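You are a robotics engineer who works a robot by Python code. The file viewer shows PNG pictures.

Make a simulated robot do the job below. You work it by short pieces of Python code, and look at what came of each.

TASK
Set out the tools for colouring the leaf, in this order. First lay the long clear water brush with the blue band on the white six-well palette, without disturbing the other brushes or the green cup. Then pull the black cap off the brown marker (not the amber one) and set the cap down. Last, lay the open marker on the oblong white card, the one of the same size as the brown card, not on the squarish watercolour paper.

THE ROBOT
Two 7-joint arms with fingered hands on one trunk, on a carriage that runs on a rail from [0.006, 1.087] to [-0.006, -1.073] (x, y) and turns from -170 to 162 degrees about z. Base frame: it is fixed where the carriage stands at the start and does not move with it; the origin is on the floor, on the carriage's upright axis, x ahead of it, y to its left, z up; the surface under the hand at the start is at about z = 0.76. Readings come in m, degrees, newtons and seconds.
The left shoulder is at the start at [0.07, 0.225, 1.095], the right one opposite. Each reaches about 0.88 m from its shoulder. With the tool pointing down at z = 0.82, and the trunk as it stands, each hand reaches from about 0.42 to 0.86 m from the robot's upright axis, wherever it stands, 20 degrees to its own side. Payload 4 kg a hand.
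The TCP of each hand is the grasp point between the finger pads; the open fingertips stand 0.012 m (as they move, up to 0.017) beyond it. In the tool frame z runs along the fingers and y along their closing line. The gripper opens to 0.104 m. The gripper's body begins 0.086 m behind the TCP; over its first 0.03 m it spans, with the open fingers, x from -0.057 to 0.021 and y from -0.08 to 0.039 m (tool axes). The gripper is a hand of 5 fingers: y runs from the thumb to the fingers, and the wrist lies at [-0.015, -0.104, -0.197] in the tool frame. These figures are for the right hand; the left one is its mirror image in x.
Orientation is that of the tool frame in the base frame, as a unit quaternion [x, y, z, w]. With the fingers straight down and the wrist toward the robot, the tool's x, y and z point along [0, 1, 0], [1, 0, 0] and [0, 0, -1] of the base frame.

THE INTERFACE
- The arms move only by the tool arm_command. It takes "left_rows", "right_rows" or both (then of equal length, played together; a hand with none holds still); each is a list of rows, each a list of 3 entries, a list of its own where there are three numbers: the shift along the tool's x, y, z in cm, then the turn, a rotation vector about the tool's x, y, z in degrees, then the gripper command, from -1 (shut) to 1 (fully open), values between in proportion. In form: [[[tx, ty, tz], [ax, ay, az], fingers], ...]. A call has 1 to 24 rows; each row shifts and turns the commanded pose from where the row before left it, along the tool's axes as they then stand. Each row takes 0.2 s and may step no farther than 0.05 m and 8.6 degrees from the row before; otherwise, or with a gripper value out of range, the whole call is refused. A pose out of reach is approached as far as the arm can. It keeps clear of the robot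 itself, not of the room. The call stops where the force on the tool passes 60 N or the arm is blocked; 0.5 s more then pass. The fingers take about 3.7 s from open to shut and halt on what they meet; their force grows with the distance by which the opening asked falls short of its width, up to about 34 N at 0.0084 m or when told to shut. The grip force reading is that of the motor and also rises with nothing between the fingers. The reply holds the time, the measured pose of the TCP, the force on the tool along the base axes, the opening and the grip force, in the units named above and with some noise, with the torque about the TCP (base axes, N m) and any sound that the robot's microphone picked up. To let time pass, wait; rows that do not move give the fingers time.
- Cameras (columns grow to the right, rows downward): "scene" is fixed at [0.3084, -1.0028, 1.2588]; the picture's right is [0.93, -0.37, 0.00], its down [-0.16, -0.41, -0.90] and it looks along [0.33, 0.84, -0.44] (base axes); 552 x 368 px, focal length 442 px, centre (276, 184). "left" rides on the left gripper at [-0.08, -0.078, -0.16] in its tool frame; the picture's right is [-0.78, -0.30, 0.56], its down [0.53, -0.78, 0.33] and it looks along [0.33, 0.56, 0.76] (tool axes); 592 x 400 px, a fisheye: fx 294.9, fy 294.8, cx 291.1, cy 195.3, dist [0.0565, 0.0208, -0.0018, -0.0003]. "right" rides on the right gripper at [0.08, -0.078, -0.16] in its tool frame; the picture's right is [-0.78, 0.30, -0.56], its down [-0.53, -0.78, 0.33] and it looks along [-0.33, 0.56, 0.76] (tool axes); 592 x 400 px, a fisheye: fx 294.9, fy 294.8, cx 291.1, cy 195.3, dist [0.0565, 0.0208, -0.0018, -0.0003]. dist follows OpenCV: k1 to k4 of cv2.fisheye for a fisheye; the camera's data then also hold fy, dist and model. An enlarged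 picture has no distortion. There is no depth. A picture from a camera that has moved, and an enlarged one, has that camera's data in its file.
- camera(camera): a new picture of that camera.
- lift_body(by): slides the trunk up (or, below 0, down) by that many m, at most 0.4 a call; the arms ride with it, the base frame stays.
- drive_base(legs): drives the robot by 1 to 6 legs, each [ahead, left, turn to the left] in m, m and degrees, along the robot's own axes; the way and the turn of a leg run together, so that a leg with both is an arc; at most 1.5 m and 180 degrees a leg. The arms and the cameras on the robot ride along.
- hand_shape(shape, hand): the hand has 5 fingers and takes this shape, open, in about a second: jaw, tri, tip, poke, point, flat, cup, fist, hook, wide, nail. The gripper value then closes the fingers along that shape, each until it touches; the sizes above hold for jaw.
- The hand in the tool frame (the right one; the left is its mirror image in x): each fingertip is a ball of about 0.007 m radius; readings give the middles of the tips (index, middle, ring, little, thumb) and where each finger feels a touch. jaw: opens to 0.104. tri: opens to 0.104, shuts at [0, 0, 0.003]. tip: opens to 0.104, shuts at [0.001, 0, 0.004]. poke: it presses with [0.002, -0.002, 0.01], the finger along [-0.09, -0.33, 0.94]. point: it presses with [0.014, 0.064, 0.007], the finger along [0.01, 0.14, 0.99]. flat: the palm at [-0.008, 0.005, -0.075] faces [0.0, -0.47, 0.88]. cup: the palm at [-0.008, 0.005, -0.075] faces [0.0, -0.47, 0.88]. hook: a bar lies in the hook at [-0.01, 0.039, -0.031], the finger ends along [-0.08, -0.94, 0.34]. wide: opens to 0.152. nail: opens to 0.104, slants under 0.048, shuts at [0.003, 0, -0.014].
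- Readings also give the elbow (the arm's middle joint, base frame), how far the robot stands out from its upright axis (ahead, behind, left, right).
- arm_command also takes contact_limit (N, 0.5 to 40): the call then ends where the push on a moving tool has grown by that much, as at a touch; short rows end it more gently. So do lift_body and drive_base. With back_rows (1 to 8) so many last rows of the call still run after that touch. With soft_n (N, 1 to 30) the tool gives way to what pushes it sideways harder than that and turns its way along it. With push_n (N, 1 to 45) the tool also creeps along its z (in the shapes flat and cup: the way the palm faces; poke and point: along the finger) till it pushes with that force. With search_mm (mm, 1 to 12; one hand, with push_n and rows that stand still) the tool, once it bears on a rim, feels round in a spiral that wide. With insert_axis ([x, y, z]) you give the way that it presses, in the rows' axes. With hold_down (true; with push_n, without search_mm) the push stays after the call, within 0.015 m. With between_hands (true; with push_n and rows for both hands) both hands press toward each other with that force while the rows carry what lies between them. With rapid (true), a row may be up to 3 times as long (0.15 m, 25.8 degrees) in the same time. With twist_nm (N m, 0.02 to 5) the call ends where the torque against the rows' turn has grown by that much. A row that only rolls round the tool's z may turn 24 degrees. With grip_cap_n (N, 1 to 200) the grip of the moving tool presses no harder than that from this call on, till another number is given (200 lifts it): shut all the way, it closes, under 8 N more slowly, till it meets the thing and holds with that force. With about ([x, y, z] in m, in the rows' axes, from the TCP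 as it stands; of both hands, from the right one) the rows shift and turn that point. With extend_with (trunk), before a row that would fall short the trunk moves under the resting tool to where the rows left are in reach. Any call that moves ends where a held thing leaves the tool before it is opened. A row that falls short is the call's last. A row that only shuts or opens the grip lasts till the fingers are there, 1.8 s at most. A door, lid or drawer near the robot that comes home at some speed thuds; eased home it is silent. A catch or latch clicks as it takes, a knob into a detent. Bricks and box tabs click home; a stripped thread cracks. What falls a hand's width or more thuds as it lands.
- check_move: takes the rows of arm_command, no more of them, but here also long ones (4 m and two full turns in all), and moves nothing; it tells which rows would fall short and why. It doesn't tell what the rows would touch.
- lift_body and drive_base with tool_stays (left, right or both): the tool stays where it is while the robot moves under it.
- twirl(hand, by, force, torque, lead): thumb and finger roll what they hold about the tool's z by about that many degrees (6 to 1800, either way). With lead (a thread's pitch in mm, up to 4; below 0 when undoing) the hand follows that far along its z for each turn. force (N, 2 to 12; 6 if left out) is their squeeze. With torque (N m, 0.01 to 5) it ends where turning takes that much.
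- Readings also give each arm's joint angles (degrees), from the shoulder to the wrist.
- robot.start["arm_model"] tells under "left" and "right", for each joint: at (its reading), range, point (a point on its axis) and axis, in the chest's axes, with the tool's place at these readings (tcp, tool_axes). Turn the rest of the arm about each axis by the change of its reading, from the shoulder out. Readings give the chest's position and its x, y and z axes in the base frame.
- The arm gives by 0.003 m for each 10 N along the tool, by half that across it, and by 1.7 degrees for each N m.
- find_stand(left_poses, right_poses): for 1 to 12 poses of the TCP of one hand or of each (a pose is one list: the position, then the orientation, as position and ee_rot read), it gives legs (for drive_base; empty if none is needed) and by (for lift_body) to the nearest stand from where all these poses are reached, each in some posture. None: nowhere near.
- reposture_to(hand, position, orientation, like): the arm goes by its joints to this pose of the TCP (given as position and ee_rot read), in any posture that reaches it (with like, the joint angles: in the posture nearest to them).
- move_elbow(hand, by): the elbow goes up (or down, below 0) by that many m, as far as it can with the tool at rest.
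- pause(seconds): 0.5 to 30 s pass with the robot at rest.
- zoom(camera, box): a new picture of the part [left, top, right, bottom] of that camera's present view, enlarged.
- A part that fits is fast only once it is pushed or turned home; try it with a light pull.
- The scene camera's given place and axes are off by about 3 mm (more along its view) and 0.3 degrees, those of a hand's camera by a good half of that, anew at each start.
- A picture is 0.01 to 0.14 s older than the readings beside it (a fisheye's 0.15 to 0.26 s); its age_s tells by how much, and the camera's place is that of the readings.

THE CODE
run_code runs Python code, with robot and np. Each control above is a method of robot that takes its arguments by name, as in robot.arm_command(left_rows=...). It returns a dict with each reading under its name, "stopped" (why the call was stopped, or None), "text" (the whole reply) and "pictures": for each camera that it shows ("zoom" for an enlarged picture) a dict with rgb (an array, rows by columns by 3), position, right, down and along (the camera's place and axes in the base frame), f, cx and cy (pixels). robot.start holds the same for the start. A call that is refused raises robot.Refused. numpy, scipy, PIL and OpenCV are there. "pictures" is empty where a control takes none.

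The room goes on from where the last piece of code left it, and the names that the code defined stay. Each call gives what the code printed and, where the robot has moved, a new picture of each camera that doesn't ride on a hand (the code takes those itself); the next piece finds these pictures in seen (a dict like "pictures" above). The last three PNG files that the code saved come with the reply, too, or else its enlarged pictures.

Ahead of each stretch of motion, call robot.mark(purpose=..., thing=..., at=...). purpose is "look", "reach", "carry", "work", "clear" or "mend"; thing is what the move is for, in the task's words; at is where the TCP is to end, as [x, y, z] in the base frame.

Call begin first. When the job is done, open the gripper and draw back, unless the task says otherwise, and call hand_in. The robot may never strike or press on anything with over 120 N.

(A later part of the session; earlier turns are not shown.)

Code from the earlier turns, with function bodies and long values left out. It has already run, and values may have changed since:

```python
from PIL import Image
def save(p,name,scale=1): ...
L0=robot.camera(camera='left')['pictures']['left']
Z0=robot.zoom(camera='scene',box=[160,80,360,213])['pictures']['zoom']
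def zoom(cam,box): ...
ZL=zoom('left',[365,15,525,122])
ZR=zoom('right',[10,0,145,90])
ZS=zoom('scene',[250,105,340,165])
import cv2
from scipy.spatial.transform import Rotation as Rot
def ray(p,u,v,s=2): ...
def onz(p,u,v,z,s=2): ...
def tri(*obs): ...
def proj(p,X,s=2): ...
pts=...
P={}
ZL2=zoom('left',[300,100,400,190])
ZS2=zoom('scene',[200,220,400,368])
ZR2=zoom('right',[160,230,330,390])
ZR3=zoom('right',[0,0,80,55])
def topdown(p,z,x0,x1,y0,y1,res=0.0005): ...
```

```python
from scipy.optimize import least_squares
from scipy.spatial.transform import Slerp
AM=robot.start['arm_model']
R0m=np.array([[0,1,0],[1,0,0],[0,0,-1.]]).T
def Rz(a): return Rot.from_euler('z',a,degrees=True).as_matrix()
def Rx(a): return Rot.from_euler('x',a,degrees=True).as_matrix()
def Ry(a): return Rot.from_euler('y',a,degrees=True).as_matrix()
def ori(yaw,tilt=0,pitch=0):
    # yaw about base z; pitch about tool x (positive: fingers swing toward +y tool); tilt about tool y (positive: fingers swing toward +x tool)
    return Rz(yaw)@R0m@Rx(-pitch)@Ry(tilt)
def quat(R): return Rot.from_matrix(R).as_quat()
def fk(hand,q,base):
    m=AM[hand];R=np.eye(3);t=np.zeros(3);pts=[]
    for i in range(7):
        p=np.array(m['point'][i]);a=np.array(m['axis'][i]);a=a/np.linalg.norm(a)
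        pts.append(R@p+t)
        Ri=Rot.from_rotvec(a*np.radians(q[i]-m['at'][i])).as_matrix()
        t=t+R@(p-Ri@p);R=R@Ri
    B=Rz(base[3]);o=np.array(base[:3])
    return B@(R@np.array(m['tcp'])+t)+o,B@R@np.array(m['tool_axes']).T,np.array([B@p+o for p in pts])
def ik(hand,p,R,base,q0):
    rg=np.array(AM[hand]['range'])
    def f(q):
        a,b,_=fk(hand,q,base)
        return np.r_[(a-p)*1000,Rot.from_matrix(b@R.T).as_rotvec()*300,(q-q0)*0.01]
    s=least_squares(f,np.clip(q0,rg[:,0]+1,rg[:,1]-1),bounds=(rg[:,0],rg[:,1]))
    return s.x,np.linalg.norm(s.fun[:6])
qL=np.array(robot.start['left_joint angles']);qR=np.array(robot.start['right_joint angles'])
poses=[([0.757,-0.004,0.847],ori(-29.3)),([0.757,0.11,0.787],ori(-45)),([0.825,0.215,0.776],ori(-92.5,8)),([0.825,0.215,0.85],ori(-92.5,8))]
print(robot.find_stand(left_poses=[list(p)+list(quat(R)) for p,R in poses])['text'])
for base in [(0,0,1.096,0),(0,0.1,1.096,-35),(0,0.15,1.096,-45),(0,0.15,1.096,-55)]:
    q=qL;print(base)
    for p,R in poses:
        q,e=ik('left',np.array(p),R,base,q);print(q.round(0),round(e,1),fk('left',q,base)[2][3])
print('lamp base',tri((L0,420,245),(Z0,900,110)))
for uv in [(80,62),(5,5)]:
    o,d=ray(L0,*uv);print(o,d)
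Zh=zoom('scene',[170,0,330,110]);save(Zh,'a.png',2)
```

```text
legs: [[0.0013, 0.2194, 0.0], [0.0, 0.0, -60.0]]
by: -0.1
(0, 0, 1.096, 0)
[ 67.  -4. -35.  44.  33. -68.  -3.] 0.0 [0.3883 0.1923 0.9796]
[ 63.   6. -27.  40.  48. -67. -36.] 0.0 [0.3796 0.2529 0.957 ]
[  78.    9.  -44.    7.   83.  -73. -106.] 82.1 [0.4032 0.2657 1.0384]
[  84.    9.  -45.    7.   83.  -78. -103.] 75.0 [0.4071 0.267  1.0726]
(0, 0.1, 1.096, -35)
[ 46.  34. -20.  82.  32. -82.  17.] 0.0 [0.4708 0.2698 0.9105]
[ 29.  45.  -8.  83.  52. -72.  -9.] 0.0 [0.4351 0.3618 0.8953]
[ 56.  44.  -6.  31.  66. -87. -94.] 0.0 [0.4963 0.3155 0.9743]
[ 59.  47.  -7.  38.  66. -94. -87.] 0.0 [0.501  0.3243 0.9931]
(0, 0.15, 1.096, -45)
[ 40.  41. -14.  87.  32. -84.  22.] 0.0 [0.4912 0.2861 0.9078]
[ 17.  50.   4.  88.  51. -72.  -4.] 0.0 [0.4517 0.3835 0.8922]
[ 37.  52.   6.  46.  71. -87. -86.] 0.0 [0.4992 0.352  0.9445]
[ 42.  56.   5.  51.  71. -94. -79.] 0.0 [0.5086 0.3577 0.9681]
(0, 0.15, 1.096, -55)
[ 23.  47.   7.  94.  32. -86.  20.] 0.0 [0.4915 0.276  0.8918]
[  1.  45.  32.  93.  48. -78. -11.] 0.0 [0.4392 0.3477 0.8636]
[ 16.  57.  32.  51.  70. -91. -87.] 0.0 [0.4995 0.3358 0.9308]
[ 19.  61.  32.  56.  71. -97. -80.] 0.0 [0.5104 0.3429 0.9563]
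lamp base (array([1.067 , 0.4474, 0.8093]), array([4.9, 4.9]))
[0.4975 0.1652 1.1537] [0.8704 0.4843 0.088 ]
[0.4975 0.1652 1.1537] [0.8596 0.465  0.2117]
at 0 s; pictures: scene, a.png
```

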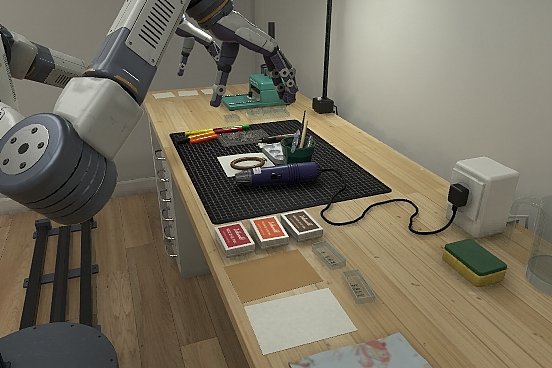

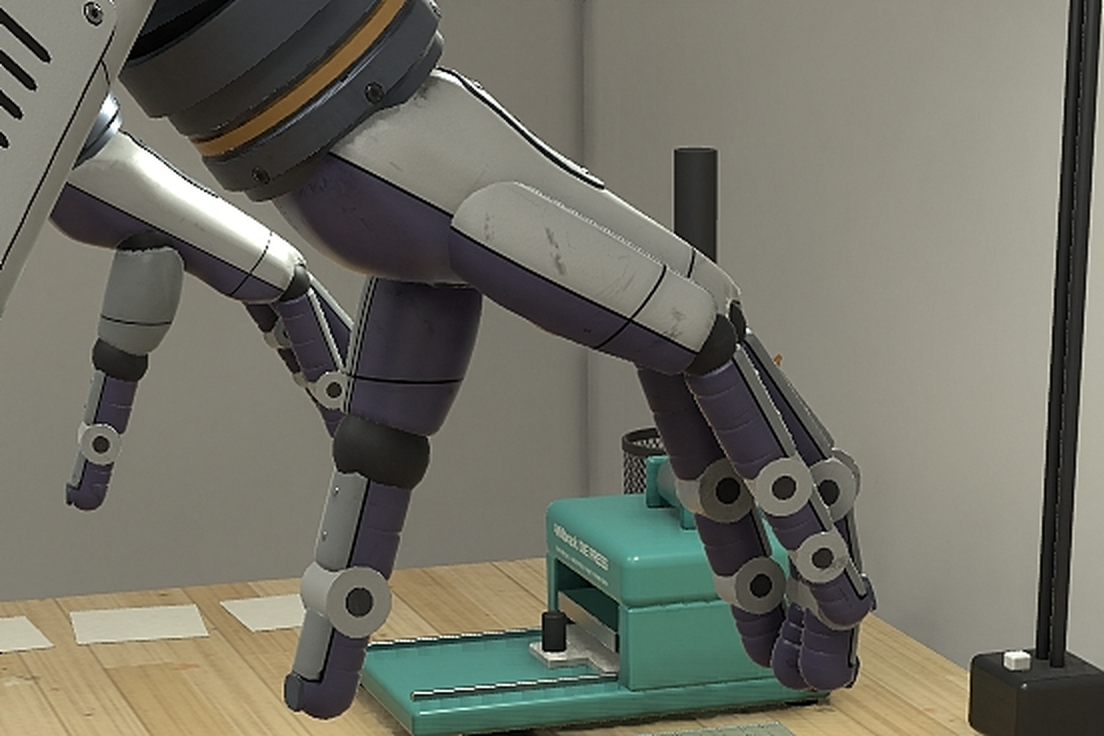

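```python
print('far cards',[onz(Zh,*uv,0.76)[:2] for uv in [(70,612),(198,604),(207,634),(78,644)]])
S=None
def show(r,hands=('left',)):
    global S;S=r
    print('t',r['time'],'stopped',r['stopped'])
    for h in hands:
        print(h,{k[len(h)+1:]:(np.round(v,4).tolist() if not isinstance(v,(str,dict)) and not (isinstance(v,list) and v and isinstance(v[0],str)) else v) for k,v in r.items() if k.startswith(h+'_')})
    for k,v in r.items():
        if not k.startswith(('left_','right_')) and k not in('text','pictures','time','stopped','trunk travel left (down, up)','stands out','chest axes'): print(' ',k,v)
robot.mark(purpose='reach',thing='long clear water brush with the blue band',at=[0.757,-0.004,0.847])
r=robot.drive_base(legs=[[0.0008,0.15,0],[0,0,-45]]);print(r['text'])
r=robot.hand_shape(shape='tri',hand='left');S=r;print(r['text'])
L1=robot.camera(camera='left')['pictures']['left'];save(L1,'a.png',2)
Zh=zoom('scene',[150,0,330,120]);save(Zh,'b.png',2)
```

```text
far cards [array([0.6187, 0.9845]), array([0.7032, 0.9743]), array([0.6916, 0.8944]), array([0.6086, 0.9003])]
time: 3.6
left_position: [0.5737, -0.0979, 0.9932]
left_ee_rot: [0.928, 0.372, 0.0, 0.0]
left_contact_force: [0.5, -1.1, -0.1]
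left_moment: [0.02, 0.0, 0.02]
left_gripper_width: 0.1036
left_gripper_force: 0.0
left_shape: jaw
left_fingertips: [[-0.0059, 0.058, 0.0037], [0.0109, 0.0585, 0.0038], [0.0276, 0.0597, -0.0005], [0.0421, 0.0572, -0.02], [0.0001, -0.059, 0.0022]]
left_joint angles: [54.8, 31.1, -19.9, 109.8, 37.9, -112.9, 29.2]
left_elbow: [0.5092, 0.1864, 0.9427]
right_position: [0.1335, -0.4607, 1.065]
right_ee_rot: [0.928, 0.371, 0.0, 0.0]
right_contact_force: [0.2, 0.6, 0.5]
right_moment: [0.01, 0.01, 0.0]
right_gripper_width: 0.1039
right_gripper_force: 0.0
right_shape: jaw
right_fingertips: [[0.0062, 0.0581, 0.0027], [-0.0115, 0.0595, 0.0043], [-0.0279, 0.0591, -0.0001], [-0.0431, 0.0565, -0.0188], [-0.0002, -0.059, 0.0018]]
right_joint angles: [73.5, 59.5, -36.9, 109.9, -111.8, 101.2, -143.8]
right_elbow: [-0.196, -0.384, 1.0581]
trunk travel left (down, up): [-0.59, 0.35]
robot x, y, heading: [0.0007, 0.1536, -46.1]
stands out: [1.127, 0.92, 0.893, 1.093]
chest position: [0.0023, 0.1498, 1.095]
chest axes: [[0.6899, -0.7239, -0.0003], [0.7239, 0.6899, -0.0003], [0.0004, 0.0, 1.0]]
time: 4.5
left_position: [0.5733, -0.0981, 0.9934]
left_ee_rot: [0.928, 0.371, 0.0, 0.001]
left_contact_force: [-0.3, 0.5, -0.3]
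left_moment: [0.01, -0.02, -0.02]
left_gripper_width: 0.102
left_gripper_force: 0.1
left_shape: tri
left_fingertips: [[-0.0088, 0.0576, 0.0039], [0.0084, 0.0594, 0.0038], [0.0251, -0.008, -0.0511], [0.0365, -0.0089, -0.0558], [0.0006, -0.06, 0.0018]]
left_joint angles: [54.7, 31.1, -19.9, 109.8, 37.9, -112.9, 29.2]
left_elbow: [0.5092, 0.1864, 0.9427]
right_position: [0.1327, -0.4596, 1.0647]
right_ee_rot: [0.928, 0.371, 0.0, 0.0]
right_contact_force: [-0.4, 0.0, -0.1]
right_moment: [0.01, 0.0, 0.0]
right_gripper_width: 0.1039
right_gripper_force: 0.0
right_shape: jaw
right_fingertips: [[0.0062, 0.0581, 0.0027], [-0.0115, 0.0595, 0.0043], [-0.0279, 0.0591, -0.0001], [-0.0431, 0.0565, -0.0188], [-0.0002, -0.059, 0.0018]]
right_joint angles: [73.5, 59.5, -36.9, 109.8, -111.8, 101.2, -143.8]
right_elbow: [-0.1983, -0.3865, 1.0592]
trunk travel left (down, up): [-0.59, 0.35]
robot x, y, heading: [0.0007, 0.1536, -46.1]
stands out: [1.127, 0.92, 0.893, 1.093]
chest position: [0.002, 0.1498, 1.095]
chest axes: [[0.6896, -0.7242, 0.0], [0.7242, 0.6896, 0.0], [0.0, 0.0, 1.0]]
at 5 s; pictures: scene, a.png, b.png
```

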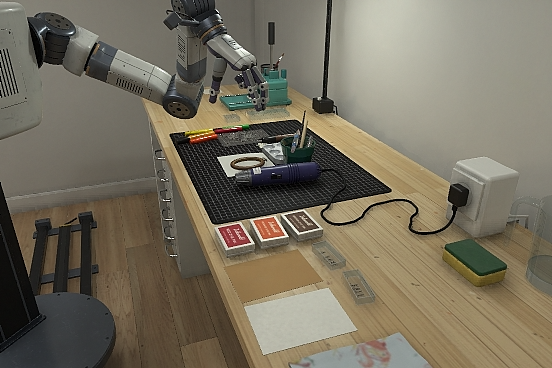

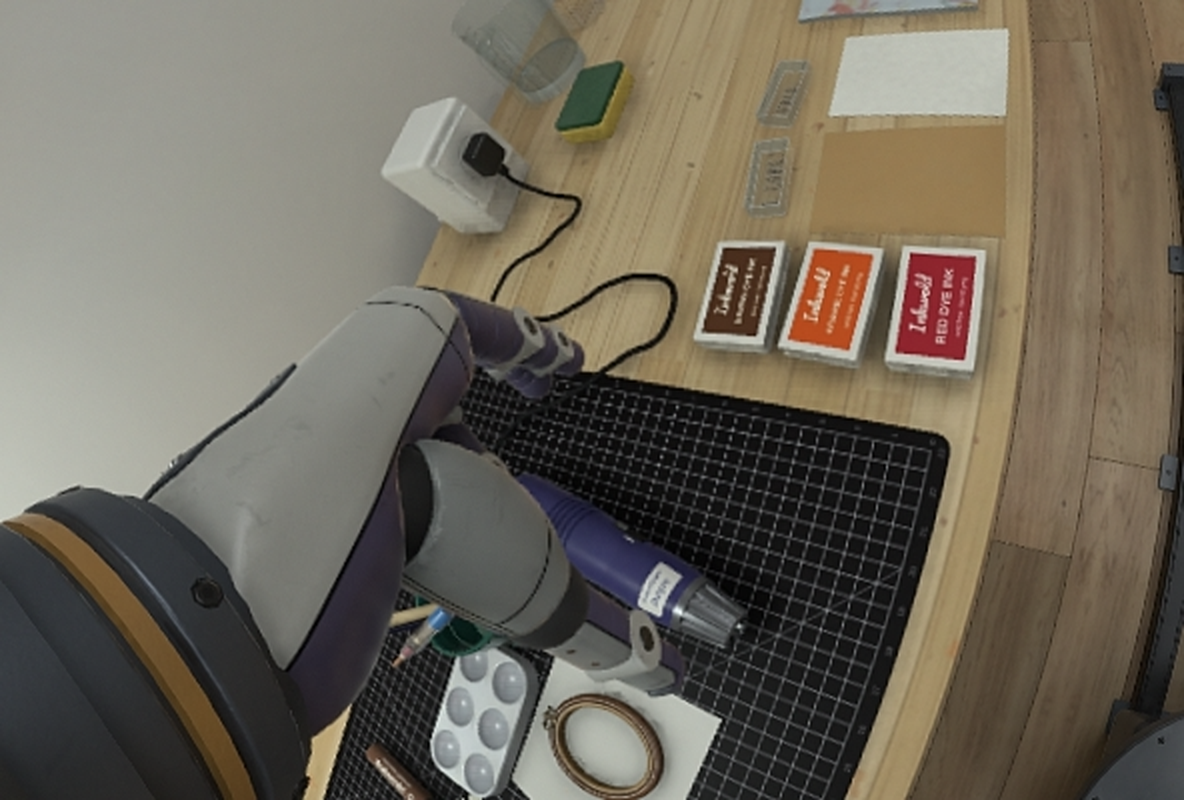

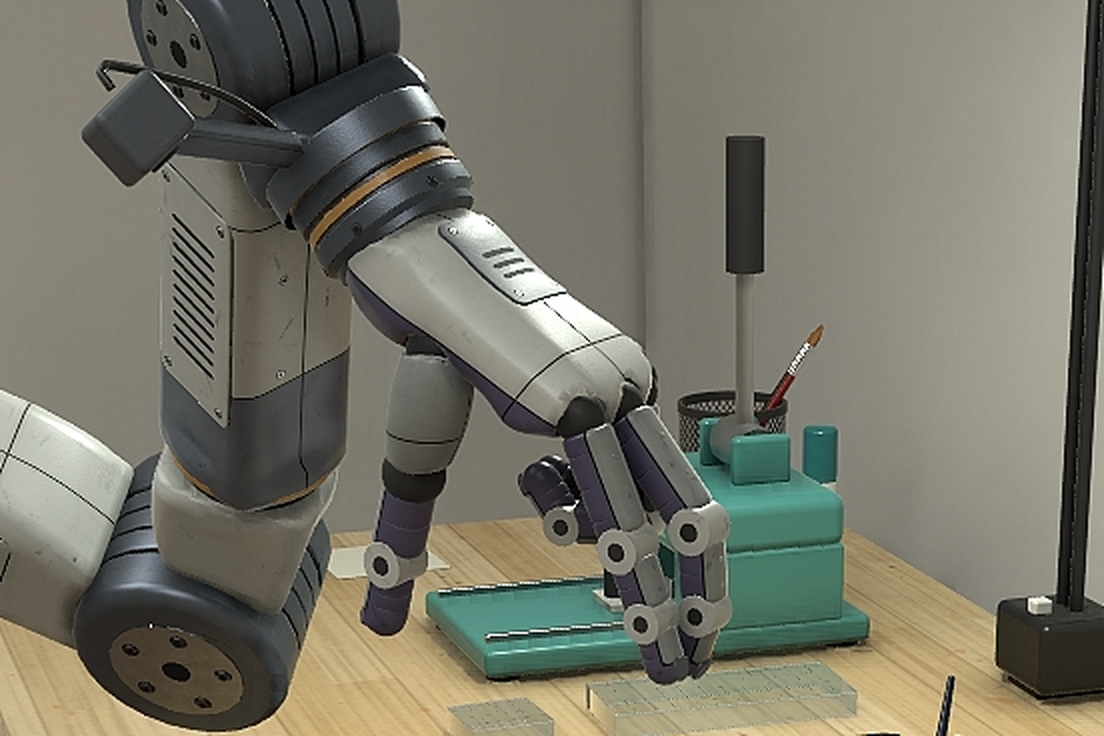

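```python
ZL3=zoom('left',[175,290,295,400]);save(ZL3,'a.png',2)
ZL4=zoom('left',[390,5,520,130]);save(ZL4,'b.png',2)
def pose(h,r=None):
    r=r or S
    return np.array(r[h+'_position']),Rot.from_quat(r[h+'_ee_rot']).as_matrix()
CMD={h:pose(h) for h in('left','right')}
G={'left':1.0,'right':1.0}
def gw(w): return float(np.clip(w/0.104*2-1,-1,1))
def rows_from(start,ps,Rs,gs):
    p,R=start;rows=[]
    for pn,Rn,g in zip(ps,Rs,gs):
        rows.append([(R.T@(pn-p)*100).tolist(),np.degrees(Rot.from_matrix(R.T@Rn).as_rotvec()).tolist(),float(g)]);p,R=pn,Rn
    return rows
def ease(n):
    v=np.minimum(np.minimum(np.arange(n)+0.6,n-np.arange(n)-0.4),max(1.6,n/4));return np.cumsum(v)/v.sum()
def path(h,p1,R1,n,g=None,via=(),start=None,rspan=(0,1)):
    from scipy.special import comb
    p0,R0=start or pose(h);C=np.array([p0,*via,p1],float);m=len(C)-1
    tt=np.linspace(0,1,400);B=np.stack([comb(m,i)*tt**i*(1-tt)**(m-i) for i in range(m+1)],1)@C
    L=np.r_[0,np.cumsum(np.linalg.norm(np.diff(B,axis=0),axis=1))]+tt*1e-9;s=ease(n)
    ps=np.stack([np.interp(s*L[-1],L,B[:,i]) for i in range(3)],1)
    sr=np.clip((s-rspan[0])/(rspan[1]-rspan[0]),0,1)
    Rs=Slerp([0,1],Rot.from_matrix([R0,R1]))(sr).as_matrix()
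    return rows_from((p0,R0),ps,Rs,[G[h] if g is None else g]*n)
def go(left=None,right=None,**kw):
    global S
    a={}
    if left: a['left_rows']=left
    if right: a['right_rows']=right
    r=robot.arm_command(**a,**kw);S=r
    if left: G['left']=left[-1][2]
    if right: G['right']=right[-1][2]
    skip=('trunk travel','stands out','chest axes','robot x')+(() if left else ('left_',))+(() if right else ('right_',))
    print('\n'.join(l for l in r['text'].split('\n') if not l.startswith(skip)));return r
rows=path('left',[0.752,-0.012,0.895],ori(-29.3),14,g=gw(0.030),via=[[0.70,-0.06,0.97]])
print(robot.check_move(left_rows=rows)['text'])
```

```text
every row is in reach
left fingertips at the last pose, as now bent (base frame): [[0.799, -0.046, 0.892], [0.808, -0.032, 0.891], [0.758, 0.015, 0.946], [0.763, 0.026, 0.951], [0.7, 0.019, 0.893]]
at 5 s; pictures: scene, a.png, b.png
```

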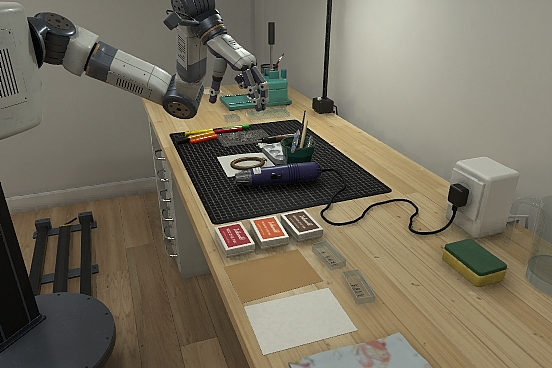

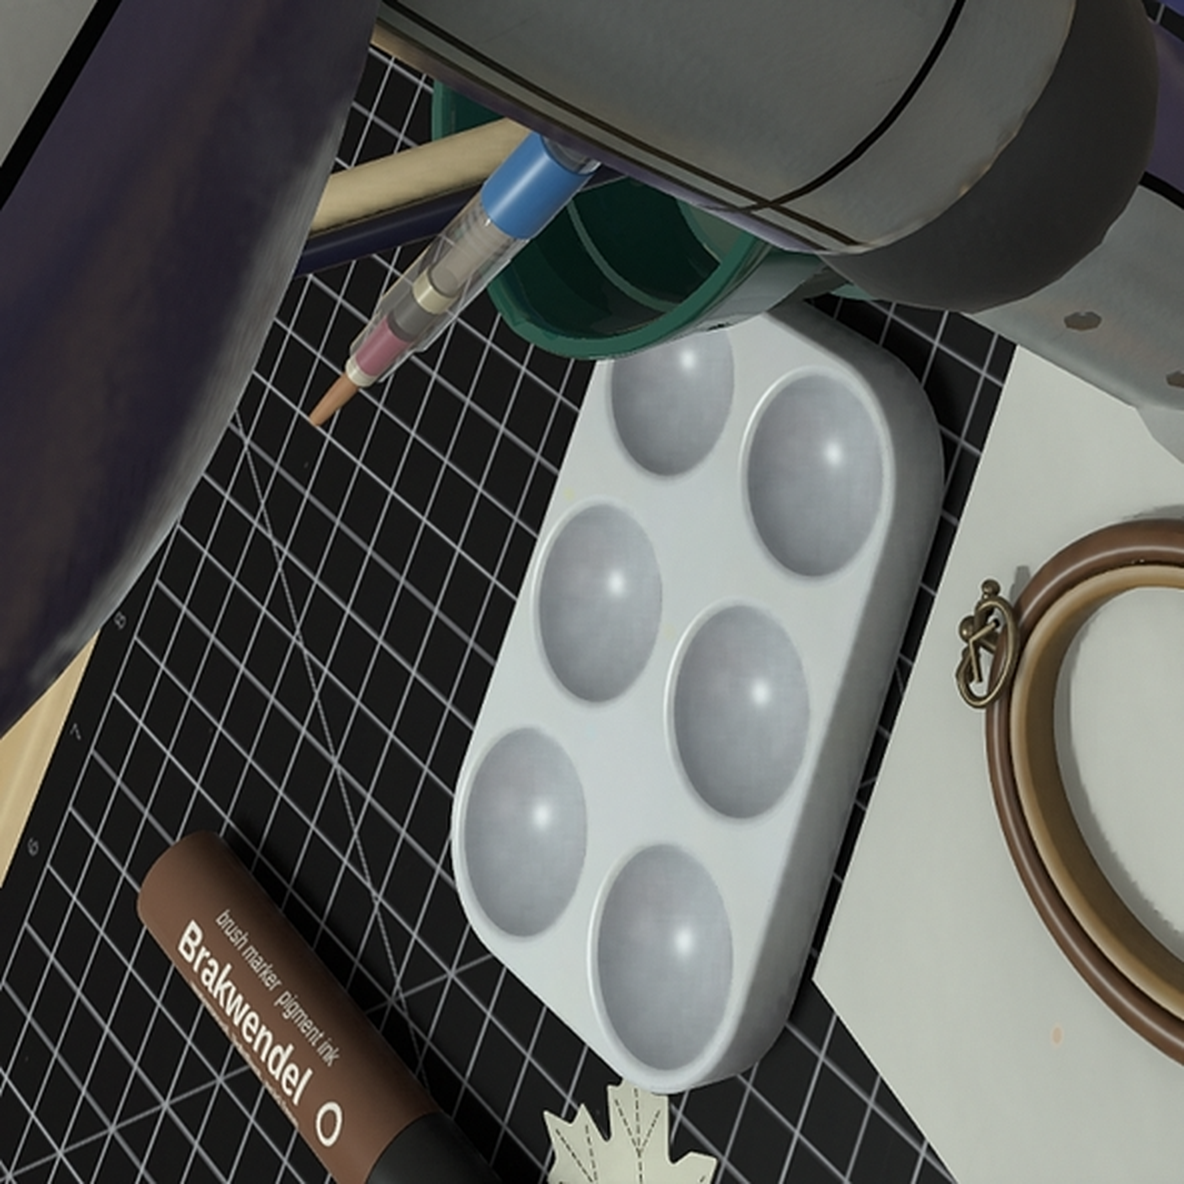

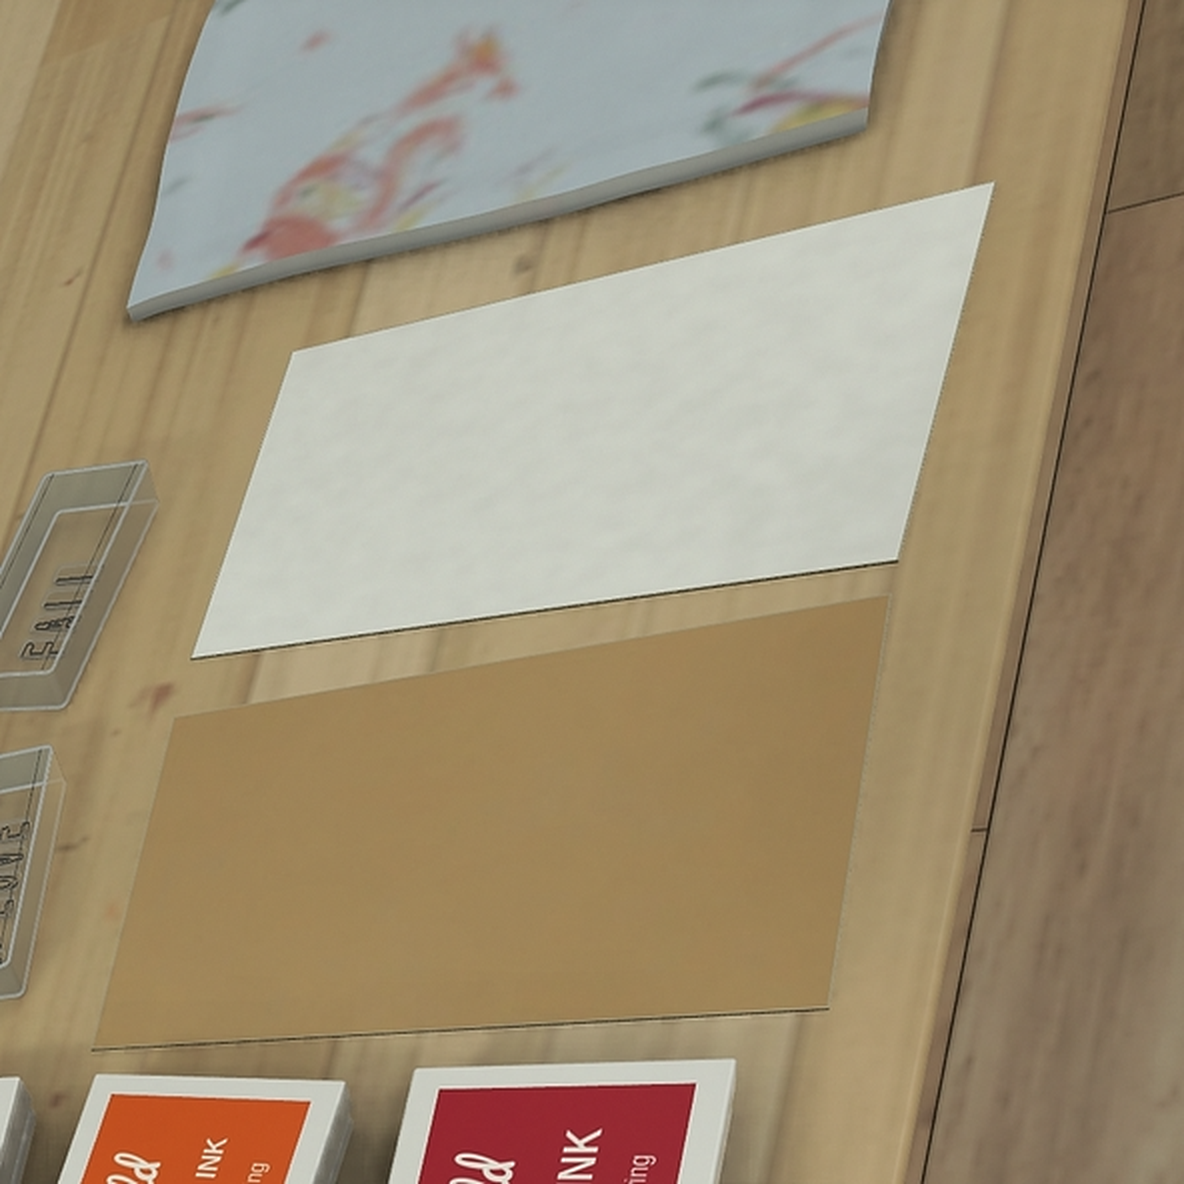

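```python
print(tri((ZL,168,692),(ZL3,313,425)), tri((ZL2,432,583),(ZL3,329,1124)))
rows=path('left',[0.755,-0.009,0.895],ori(-29.3),13,g=gw(0.030),via=[[0.71,-0.05,0.97]])
go(left=rows)
L2=robot.camera(camera='left')['pictures']['left'];save(L2,'a.png',2)
c=proj(L2,[0.755,-0.009,0.86],1);print(c)
ZL5=zoom('left',[int(c[0]-90),int(c[1]-90),int(c[0]+90),min(400,int(c[1]+90))]);save(ZL5,'b.png',2)
ZS5=zoom('scene',[240,90,350,163]);save(ZS5,'c.png',2)
```

```text
(array([0.8093, 0.0831, 0.8415]), array([1.1, 1.1])) (array([0.8043, 0.2161, 0.7791]), array([1., 1.]))
time: 7.6
left_position: [0.7555, -0.0095, 0.8941]
left_ee_rot: [0.862, 0.507, -0.003, -0.002]
left_contact_force: [-0.4, 0.2, -0.3]
left_moment: [0.05, 0.02, 0.01]
left_gripper_width: 0.0326
left_gripper_force: 0.1
left_shape: tri
left_fingertips: [[-0.0084, 0.0221, 0.0041], [0.0073, 0.0229, 0.0032], [0.0244, -0.0069, -0.0558], [0.0354, -0.0082, -0.0622], [-0.0001, -0.0227, 0.0027]]
left_joint angles: [45.5, 46.7, -18.7, 88.1, 37.6, -87.0, 26.1]
left_elbow: [0.5134, 0.2859, 0.9406]
left joints allow a turn about the tool's z of: [100.0, -60.0]
chest position: [0.0019, 0.1498, 1.095]
[321.8597 258.58  ]
at 8 s; pictures: scene, a.png, b.png, c.png
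```

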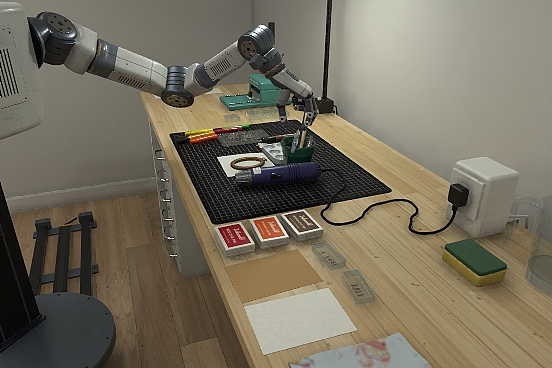

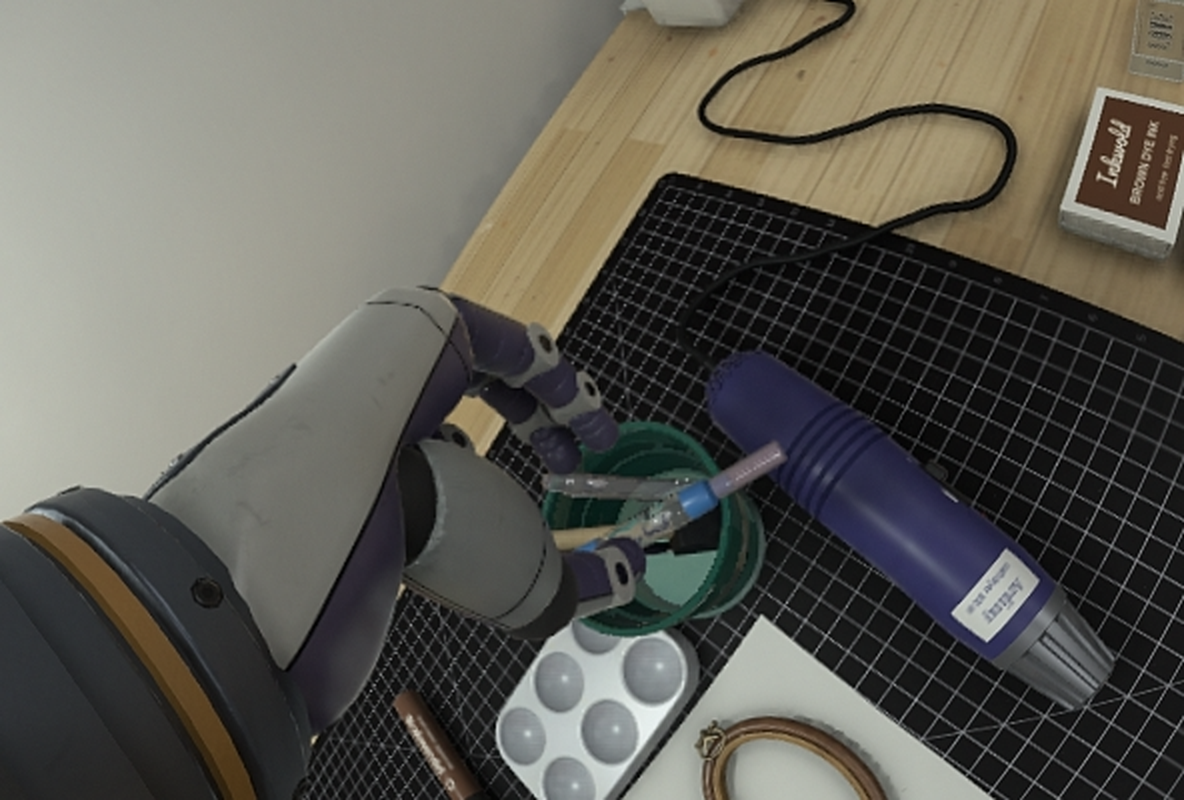

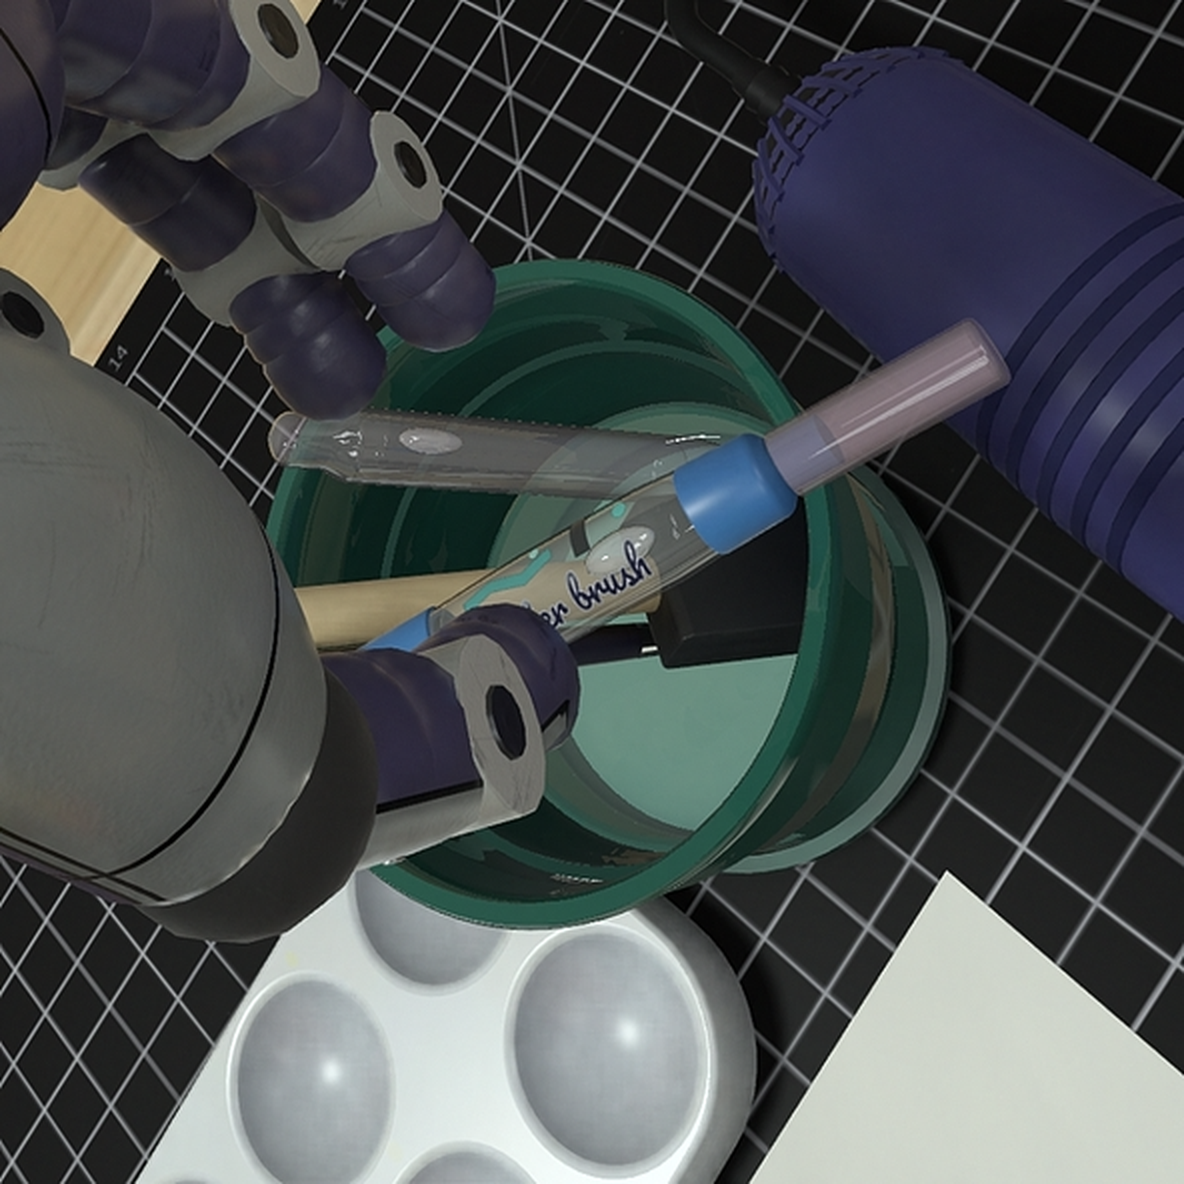

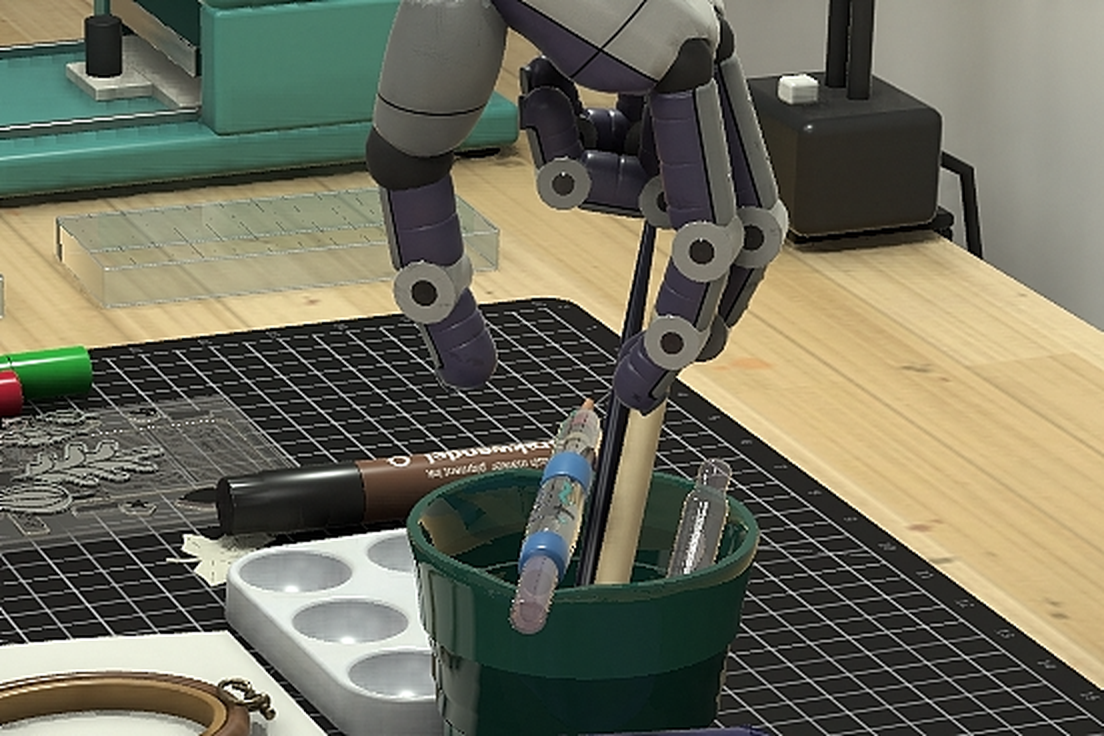

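```python
for p,c,i in [(ZL,'L','l0'),(ZL2,'L','l0'),(ZR,'R','r0'),(ZR2,'R','r0'),(ZR3,'R','r0'),(ZS,'S','s'),(ZS2,'S','s'),(ZS5,'S','s'),(ZL3,'L','l1'),(ZL4,'L','l1'),(ZL5,'L','l2')]:
    p['cam']=c;p['pid']=i
OB={
'brush tip':[(ZL,170,691),(ZR,662,417),(ZS,598,304),(ZL3,315,422)],
'brush end':[(ZL,972,423),(ZS,521,568),(ZL5,990,349)],
'band1 mid':[(ZL,452,598),(ZR,780,603),(ZS,571,393),(ZL3,535,182)],
'band2 mid':[(ZL,745,499),(ZR,883,768),(ZS,543,491),(ZL5,735,492)],
'navy top':[(ZL,108,472),(ZR,699,216),(ZS,676,66)],
'wood top':[(ZL,205,494),(ZR,771,360),(ZS,696,186)],
'clear top':[(ZL,420,462),(ZR,926,585),(ZS,752,382),(ZL5,284,437)],
'paper corner':[(ZL,659,894),(ZR,719,917),(ZL5,946,870)],
'paper corner2':[(ZR,225,603),(ZL3,814,983)],
'paper spot':[(ZR3,333,974),(ZL3,1057,1035)],
'well near L':[(ZL2,1024,620),(ZR3,514,681),(ZS,238,513),(ZL3,666,956)],
'well near M':[(ZL,254,1035),(ZR,430,622),(ZS,305,573),(ZL3,741,711)],
'well near R':[(ZL,393,939),(ZR,590,724),(ZS,376,637),(ZL3,815,474),(ZL5,608,1050)],
'well far L':[(ZL2,869,421),(ZR3,692,614),(ZL3,525,832)],
'well far M':[(ZL,177,950),(ZR,546,569),(ZL3,600,602),(ZL5,315,1085)],
'O':[(ZL2,432,583),(ZR3,427,336),(ZS,365,378),(ZL3,329,1124)],
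'cap end':[(ZL2,600,903),(ZS,152,434),(ZR3,135,428)],
'leaf1':[(ZL2,619,1020),(ZR3,61,471)],
'leaf2':[(ZL2,923,871),(ZR3,304,658)],
'b1':[(ZS2,171,235),(ZR2,165,699),(ZL4,829,1007)],
'b2':[(ZS2,540,146),(ZR2,445,110),(ZL4,92,1049)],
'b3':[(ZS2,668,303),(ZR2,761,267),(ZL4,175,717)],
'b4':[(ZS2,265,414),(ZR2,565,836),(ZL4,889,596)],
'w1':[(ZS2,273,432),(ZR2,594,852),(ZL4,898,559)],
'w2':[(ZS2,694,336),(ZR2,814,297),(ZL4,191,659)],
'w3':[(ZS2,839,548),(ZL4,293,352)],
'w4':[(ZS2,370,672),(ZR2,919,997),(ZL4,994,182)],
}
p_,R_=pose('left');tips=np.array(S['left_fingertips'])@R_.T+p_
print([proj(ZL5,t) for t in tips[[0,1,4]]],[proj(ZS5,t) for t in tips[[0,4]]])
KN=[(ZL5,437,295,tips[0],0.001),(ZL5,327,360,tips[1],0.001),(ZS5,642,386,tips[0],0.001),(ZS5,467,360,tips[4],0.001)]
def adj(p,e,ep=None):
    A=np.array([p['right'],p['down'],p['along']]).T;q=dict(p)
    if ep is not None: e=e+ep
    q['position']=p['position']+A@e[:3];A=A@Rot.from_rotvec(e[3:]).as_matrix()
    q['right'],q['down'],q['along']=A.T;return q
def bundle():
    global P,E,EP
    names=list(OB);pids=sorted({o[0]['pid'] for v in OB.values() for o in v}|{k[0]['pid'] for k in KN})
    X0=np.array([tri(*OB[n])[0] for n in names]);k=18+6*len(pids)
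    def un(x): return {c:x[6*i:6*i+6] for i,c in enumerate('LRS')},{c:x[18+6*i:24+6*i] for i,c in enumerate(pids)},x[k:].reshape(-1,3)
    def f(x):
        E,EP,X=un(x);r=[]
        for c in 'LRS':
            s=1 if c=='S' else 0.6;r+=[E[c][:3]/(s*np.array([.003,.003,.005])),E[c][3:]/(s*0.005)]
        for c in pids: r+=[EP[c][:3]/(0.0005 if c!='s' else 1e-5),EP[c][3:]/(0.0015 if c!='s' else 1e-5)]
        for n,Xn in zip(names,X):
            for p,u,v in OB[n]:
                o,d=ray(adj(p,E[p['cam']],EP[p['pid']]),u,v);r.append(np.cross(Xn-o,d)/0.0004)
        for p,u,v,Xk,s in KN:
            o,d=ray(adj(p,E[p['cam']]),u,v);r.append(np.cross(Xk-o,d)/s)
        return np.concatenate(r)
    s=least_squares(f,np.r_[np.zeros(k),X0.ravel()],x_scale=0.001,max_nfev=8)
    E,EP,X=un(s.x);P=dict(zip(names,X));sd=np.sqrt(np.diag(np.linalg.inv(s.jac.T@s.jac)))[k:].reshape(-1,3)
    print('cost',s.cost,len(s.fun),E)
    for n,d in zip(names,sd): print(n,P[n],(d*1000).round(1))
bundle()
```

```text
[array([439.6569, 297.0605]), array([331.5689, 355.9458]), array([504.1579, 683.9938])] [array([645.5732, 386.2321]), array([474.3808, 362.1517])]
cost 30.636364461757694 318 {'L': array([-0.0002, -0.0002, -0.0043,  0.002 ,  0.0009,  0.0043]), 'R': array([-0.001 ,  0.0004,  0.0009, -0.0006, -0.0008,  0.002 ]), 'S': array([ 0.0029, -0.0003,  0.0024, -0.0008, -0.0006, -0.0053])}
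brush tip [0.8059 0.0801 0.8459] [0.9 0.9 0.9]
brush end [ 0.7279 -0.0577  0.844 ] [0.8 0.8 0.9]
band1 mid [0.7733 0.0236 0.8468] [0.8 0.8 0.9]
band2 mid [ 0.7459 -0.0251  0.8459] [0.8 0.8 0.8]
navy top [0.8197 0.072  0.9033] [0.9 0.9 0.8]
wood top [0.817 0.054 0.881] [0.9 0.9 0.8]
clear top [0.8103 0.0071 0.8515] [0.8 0.8 0.9]
paper corner [0.7202 0.0114 0.7639] [0.8 0.8 1.1]
paper corner2 [0.7226 0.1474 0.7598] [1.8 2.1 2.8]
paper spot [0.6701 0.1245 0.7634] [1.5 2.  2.8]
well near L [0.7436 0.151  0.7771] [0.9 1.  1. ]
well near M [0.7448 0.1086 0.7776] [0.8 0.9 1. ]
well near R [0.7457 0.0662 0.7776] [0.8 0.9 1. ]
well far L [0.7852 0.1522 0.777 ] [1.  1.  1.2]
well far M [0.7856 0.1094 0.7779] [0.9 1.  1.1]
O [0.802  0.2135 0.7833] [1.  1.1 1.1]
cap end [0.7454 0.2169 0.7747] [0.9 1.1 1.1]
leaf1 [0.7344 0.224  0.7638] [1.  1.2 1.3]
leaf2 [0.7282 0.1793 0.7636] [1.  1.  1.3]
b1 [ 0.4647 -0.3509  0.7623] [1.  1.1 1.3]
b2 [ 0.6157 -0.3465  0.7618] [1.  1.  1.2]
b3 [ 0.6189 -0.452   0.7621] [1.1 1.2 1.3]
b4 [ 0.4681 -0.4561  0.7623] [1.1 1.3 1.3]
w1 [ 0.4676 -0.4654  0.7625] [1.1 1.3 1.3]
w2 [ 0.6189 -0.4716  0.7622] [1.1 1.2 1.3]
w3 [ 0.6142 -0.5767  0.7624] [1.2 1.5 1.4]
w4 [ 0.4636 -0.5707  0.7627] [1.2 1.6 1.4]
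at 8 s; pictures: none, as the robot has not moved
```

```python
def cal(p,c): return adj(p,E[c])
def zoomat(cam,X,half):
    p=robot.camera(camera=cam)['pictures'][cam];c=proj(p,X,1);H,W=p['rgb'].shape[:2]
    hx=half*(1.5 if cam=='scene' else 1)
    z=zoom(cam,[max(0,int(c[0]-hx)),max(0,int(c[1]-half)),min(W,int(c[0]+hx)),min(H,int(c[1]+half))])
    return cal(z,cam[0].upper())
GB=np.array([0.7585,-0.0028,0.849])
robot.mark(purpose='reach',thing='long clear water brush with the blue band',at=GB.tolist())
go(left=path('left',GB,ori(-29.4),6,g=gw(0.024)),contact_limit=4)
Za=zoomat('left',GB,70);save(Za,'a.png',2)
Zb=zoomat('scene',GB,30);save(Zb,'b.png',2)
```

```text
time: 10.0
left_position: [0.7596, 0.0004, 0.8498]
left_ee_rot: [0.864, 0.503, 0.004, -0.002]
left_contact_force: [-0.3, -0.1, 0.3]
left_moment: [0.0, -0.01, -0.03]
left_gripper_width: 0.0246
left_gripper_force: 0.1
left_shape: tri
left_fingertips: [[-0.0085, 0.019, 0.0041], [0.0097, 0.018, 0.0046], [0.0244, -0.0065, -0.0553], [0.0367, -0.0082, -0.0609], [-0.0002, -0.0196, 0.0035]]
left_joint angles: [39.6, 47.3, -18.0, 87.8, 36.7, -81.1, 25.7]
left_elbow: [0.5048, 0.3046, 0.9278]
left joints allow a turn about the tool's z of: [100.0, -70.0]
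chest position: [0.0019, 0.1498, 1.095]
at 10 s; pictures: scene, a.png, b.png
```

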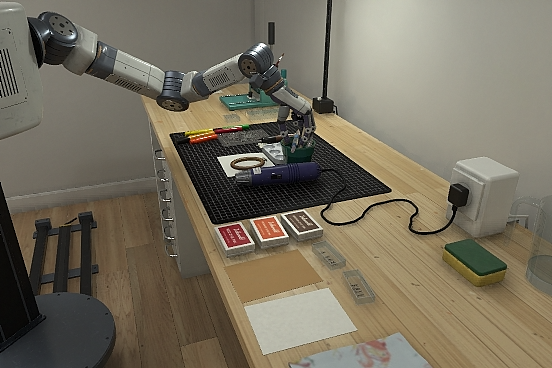

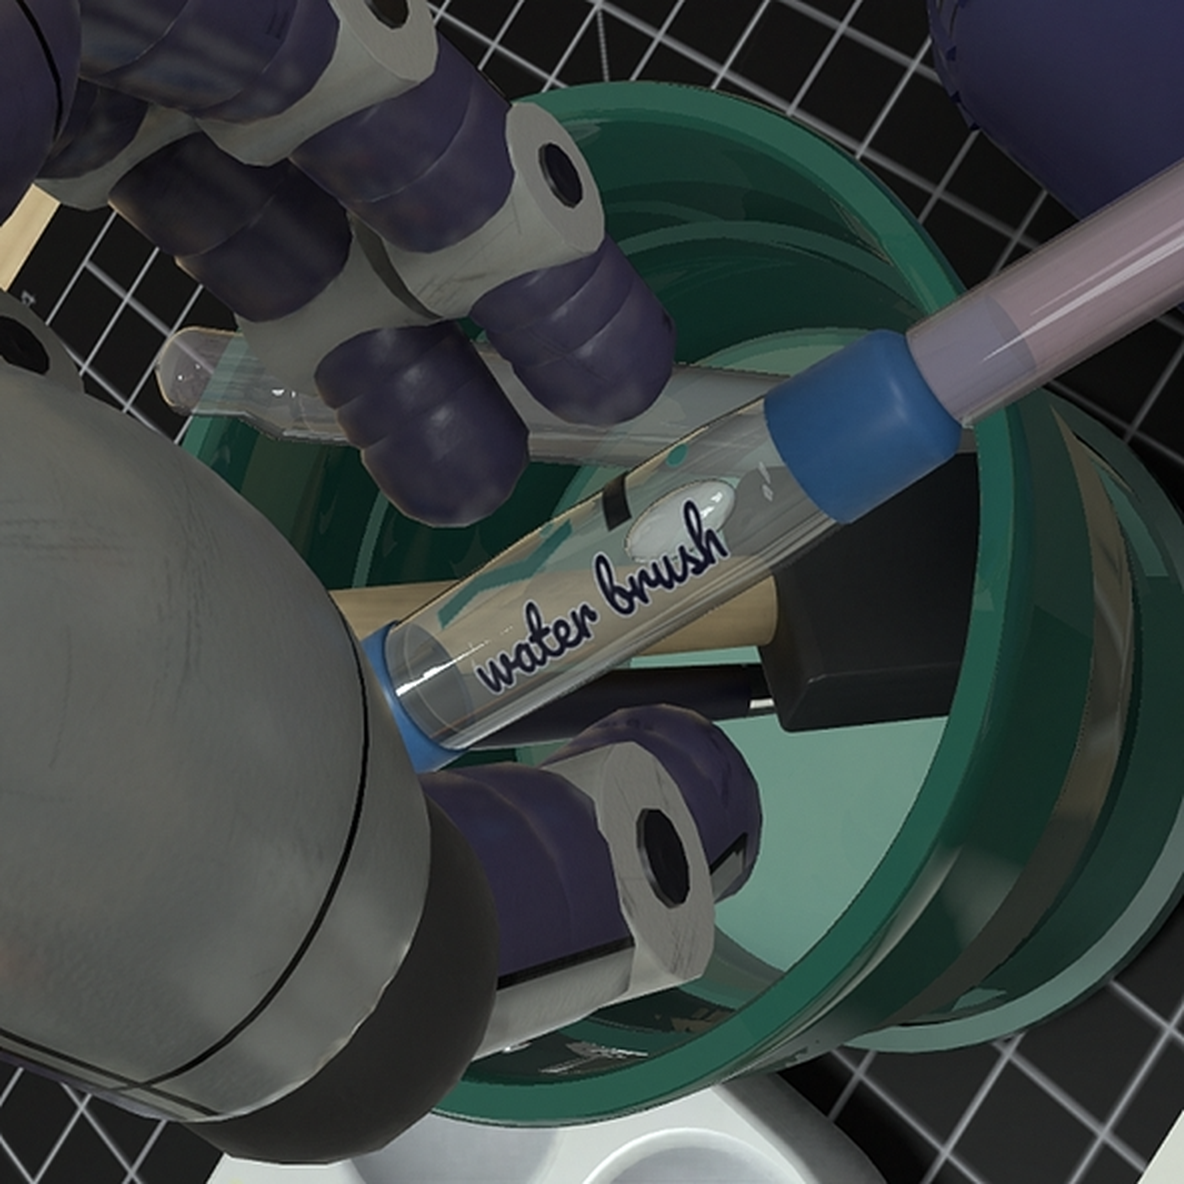

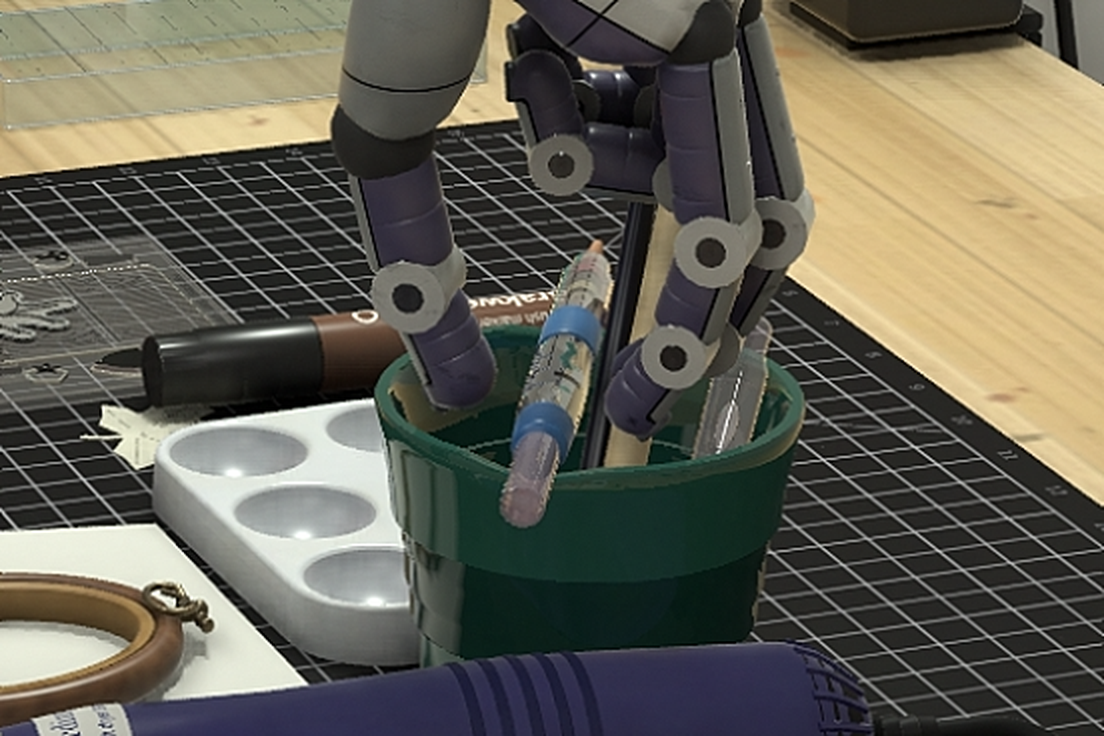

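```python
Z3=[0,0,0]
go(left=[[Z3,Z3,-1],[Z3,Z3,-1]],grip_cap_n=8)
Za=zoomat('left',GB,70);save(Za,'a.png',2)
Zb=zoomat('scene',GB,30);save(Zb,'b.png',2)
```

```text
time: 11.8
left_position: [0.7592, -0.0, 0.8501]
left_ee_rot: [0.865, 0.502, 0.004, -0.002]
left_contact_force: [-0.4, -0.5, 0.4]
left_mean force: [0.33, 0.17, 0.37]
left_moment: [0.02, 0.01, 0.02]
left_gripper_width: 0.0086
left_gripper_force: 8.2
left_shape: tri
left_fingertips: [[-0.0091, 0.01, 0.0048], [0.0088, 0.0095, 0.0039], [0.0248, -0.0073, -0.0622], [0.0356, -0.0079, -0.0685], [-0.0002, -0.0133, 0.0026]]
left_touch: [[-0.0088, 0.0048, 0.004], [0.009, 0.0054, 0.0041], -, -, [-0.0001, -0.0079, 0.0039]]
left_joint angles: [39.6, 47.3, -18.1, 87.8, 36.7, -81.2, 25.7]
left_elbow: [0.5048, 0.3046, 0.9278]
left joints allow a turn about the tool's z of: [100.0, -70.0]
chest position: [0.0019, 0.1498, 1.095]
at 12 s; pictures: scene, a.png, b.png
```

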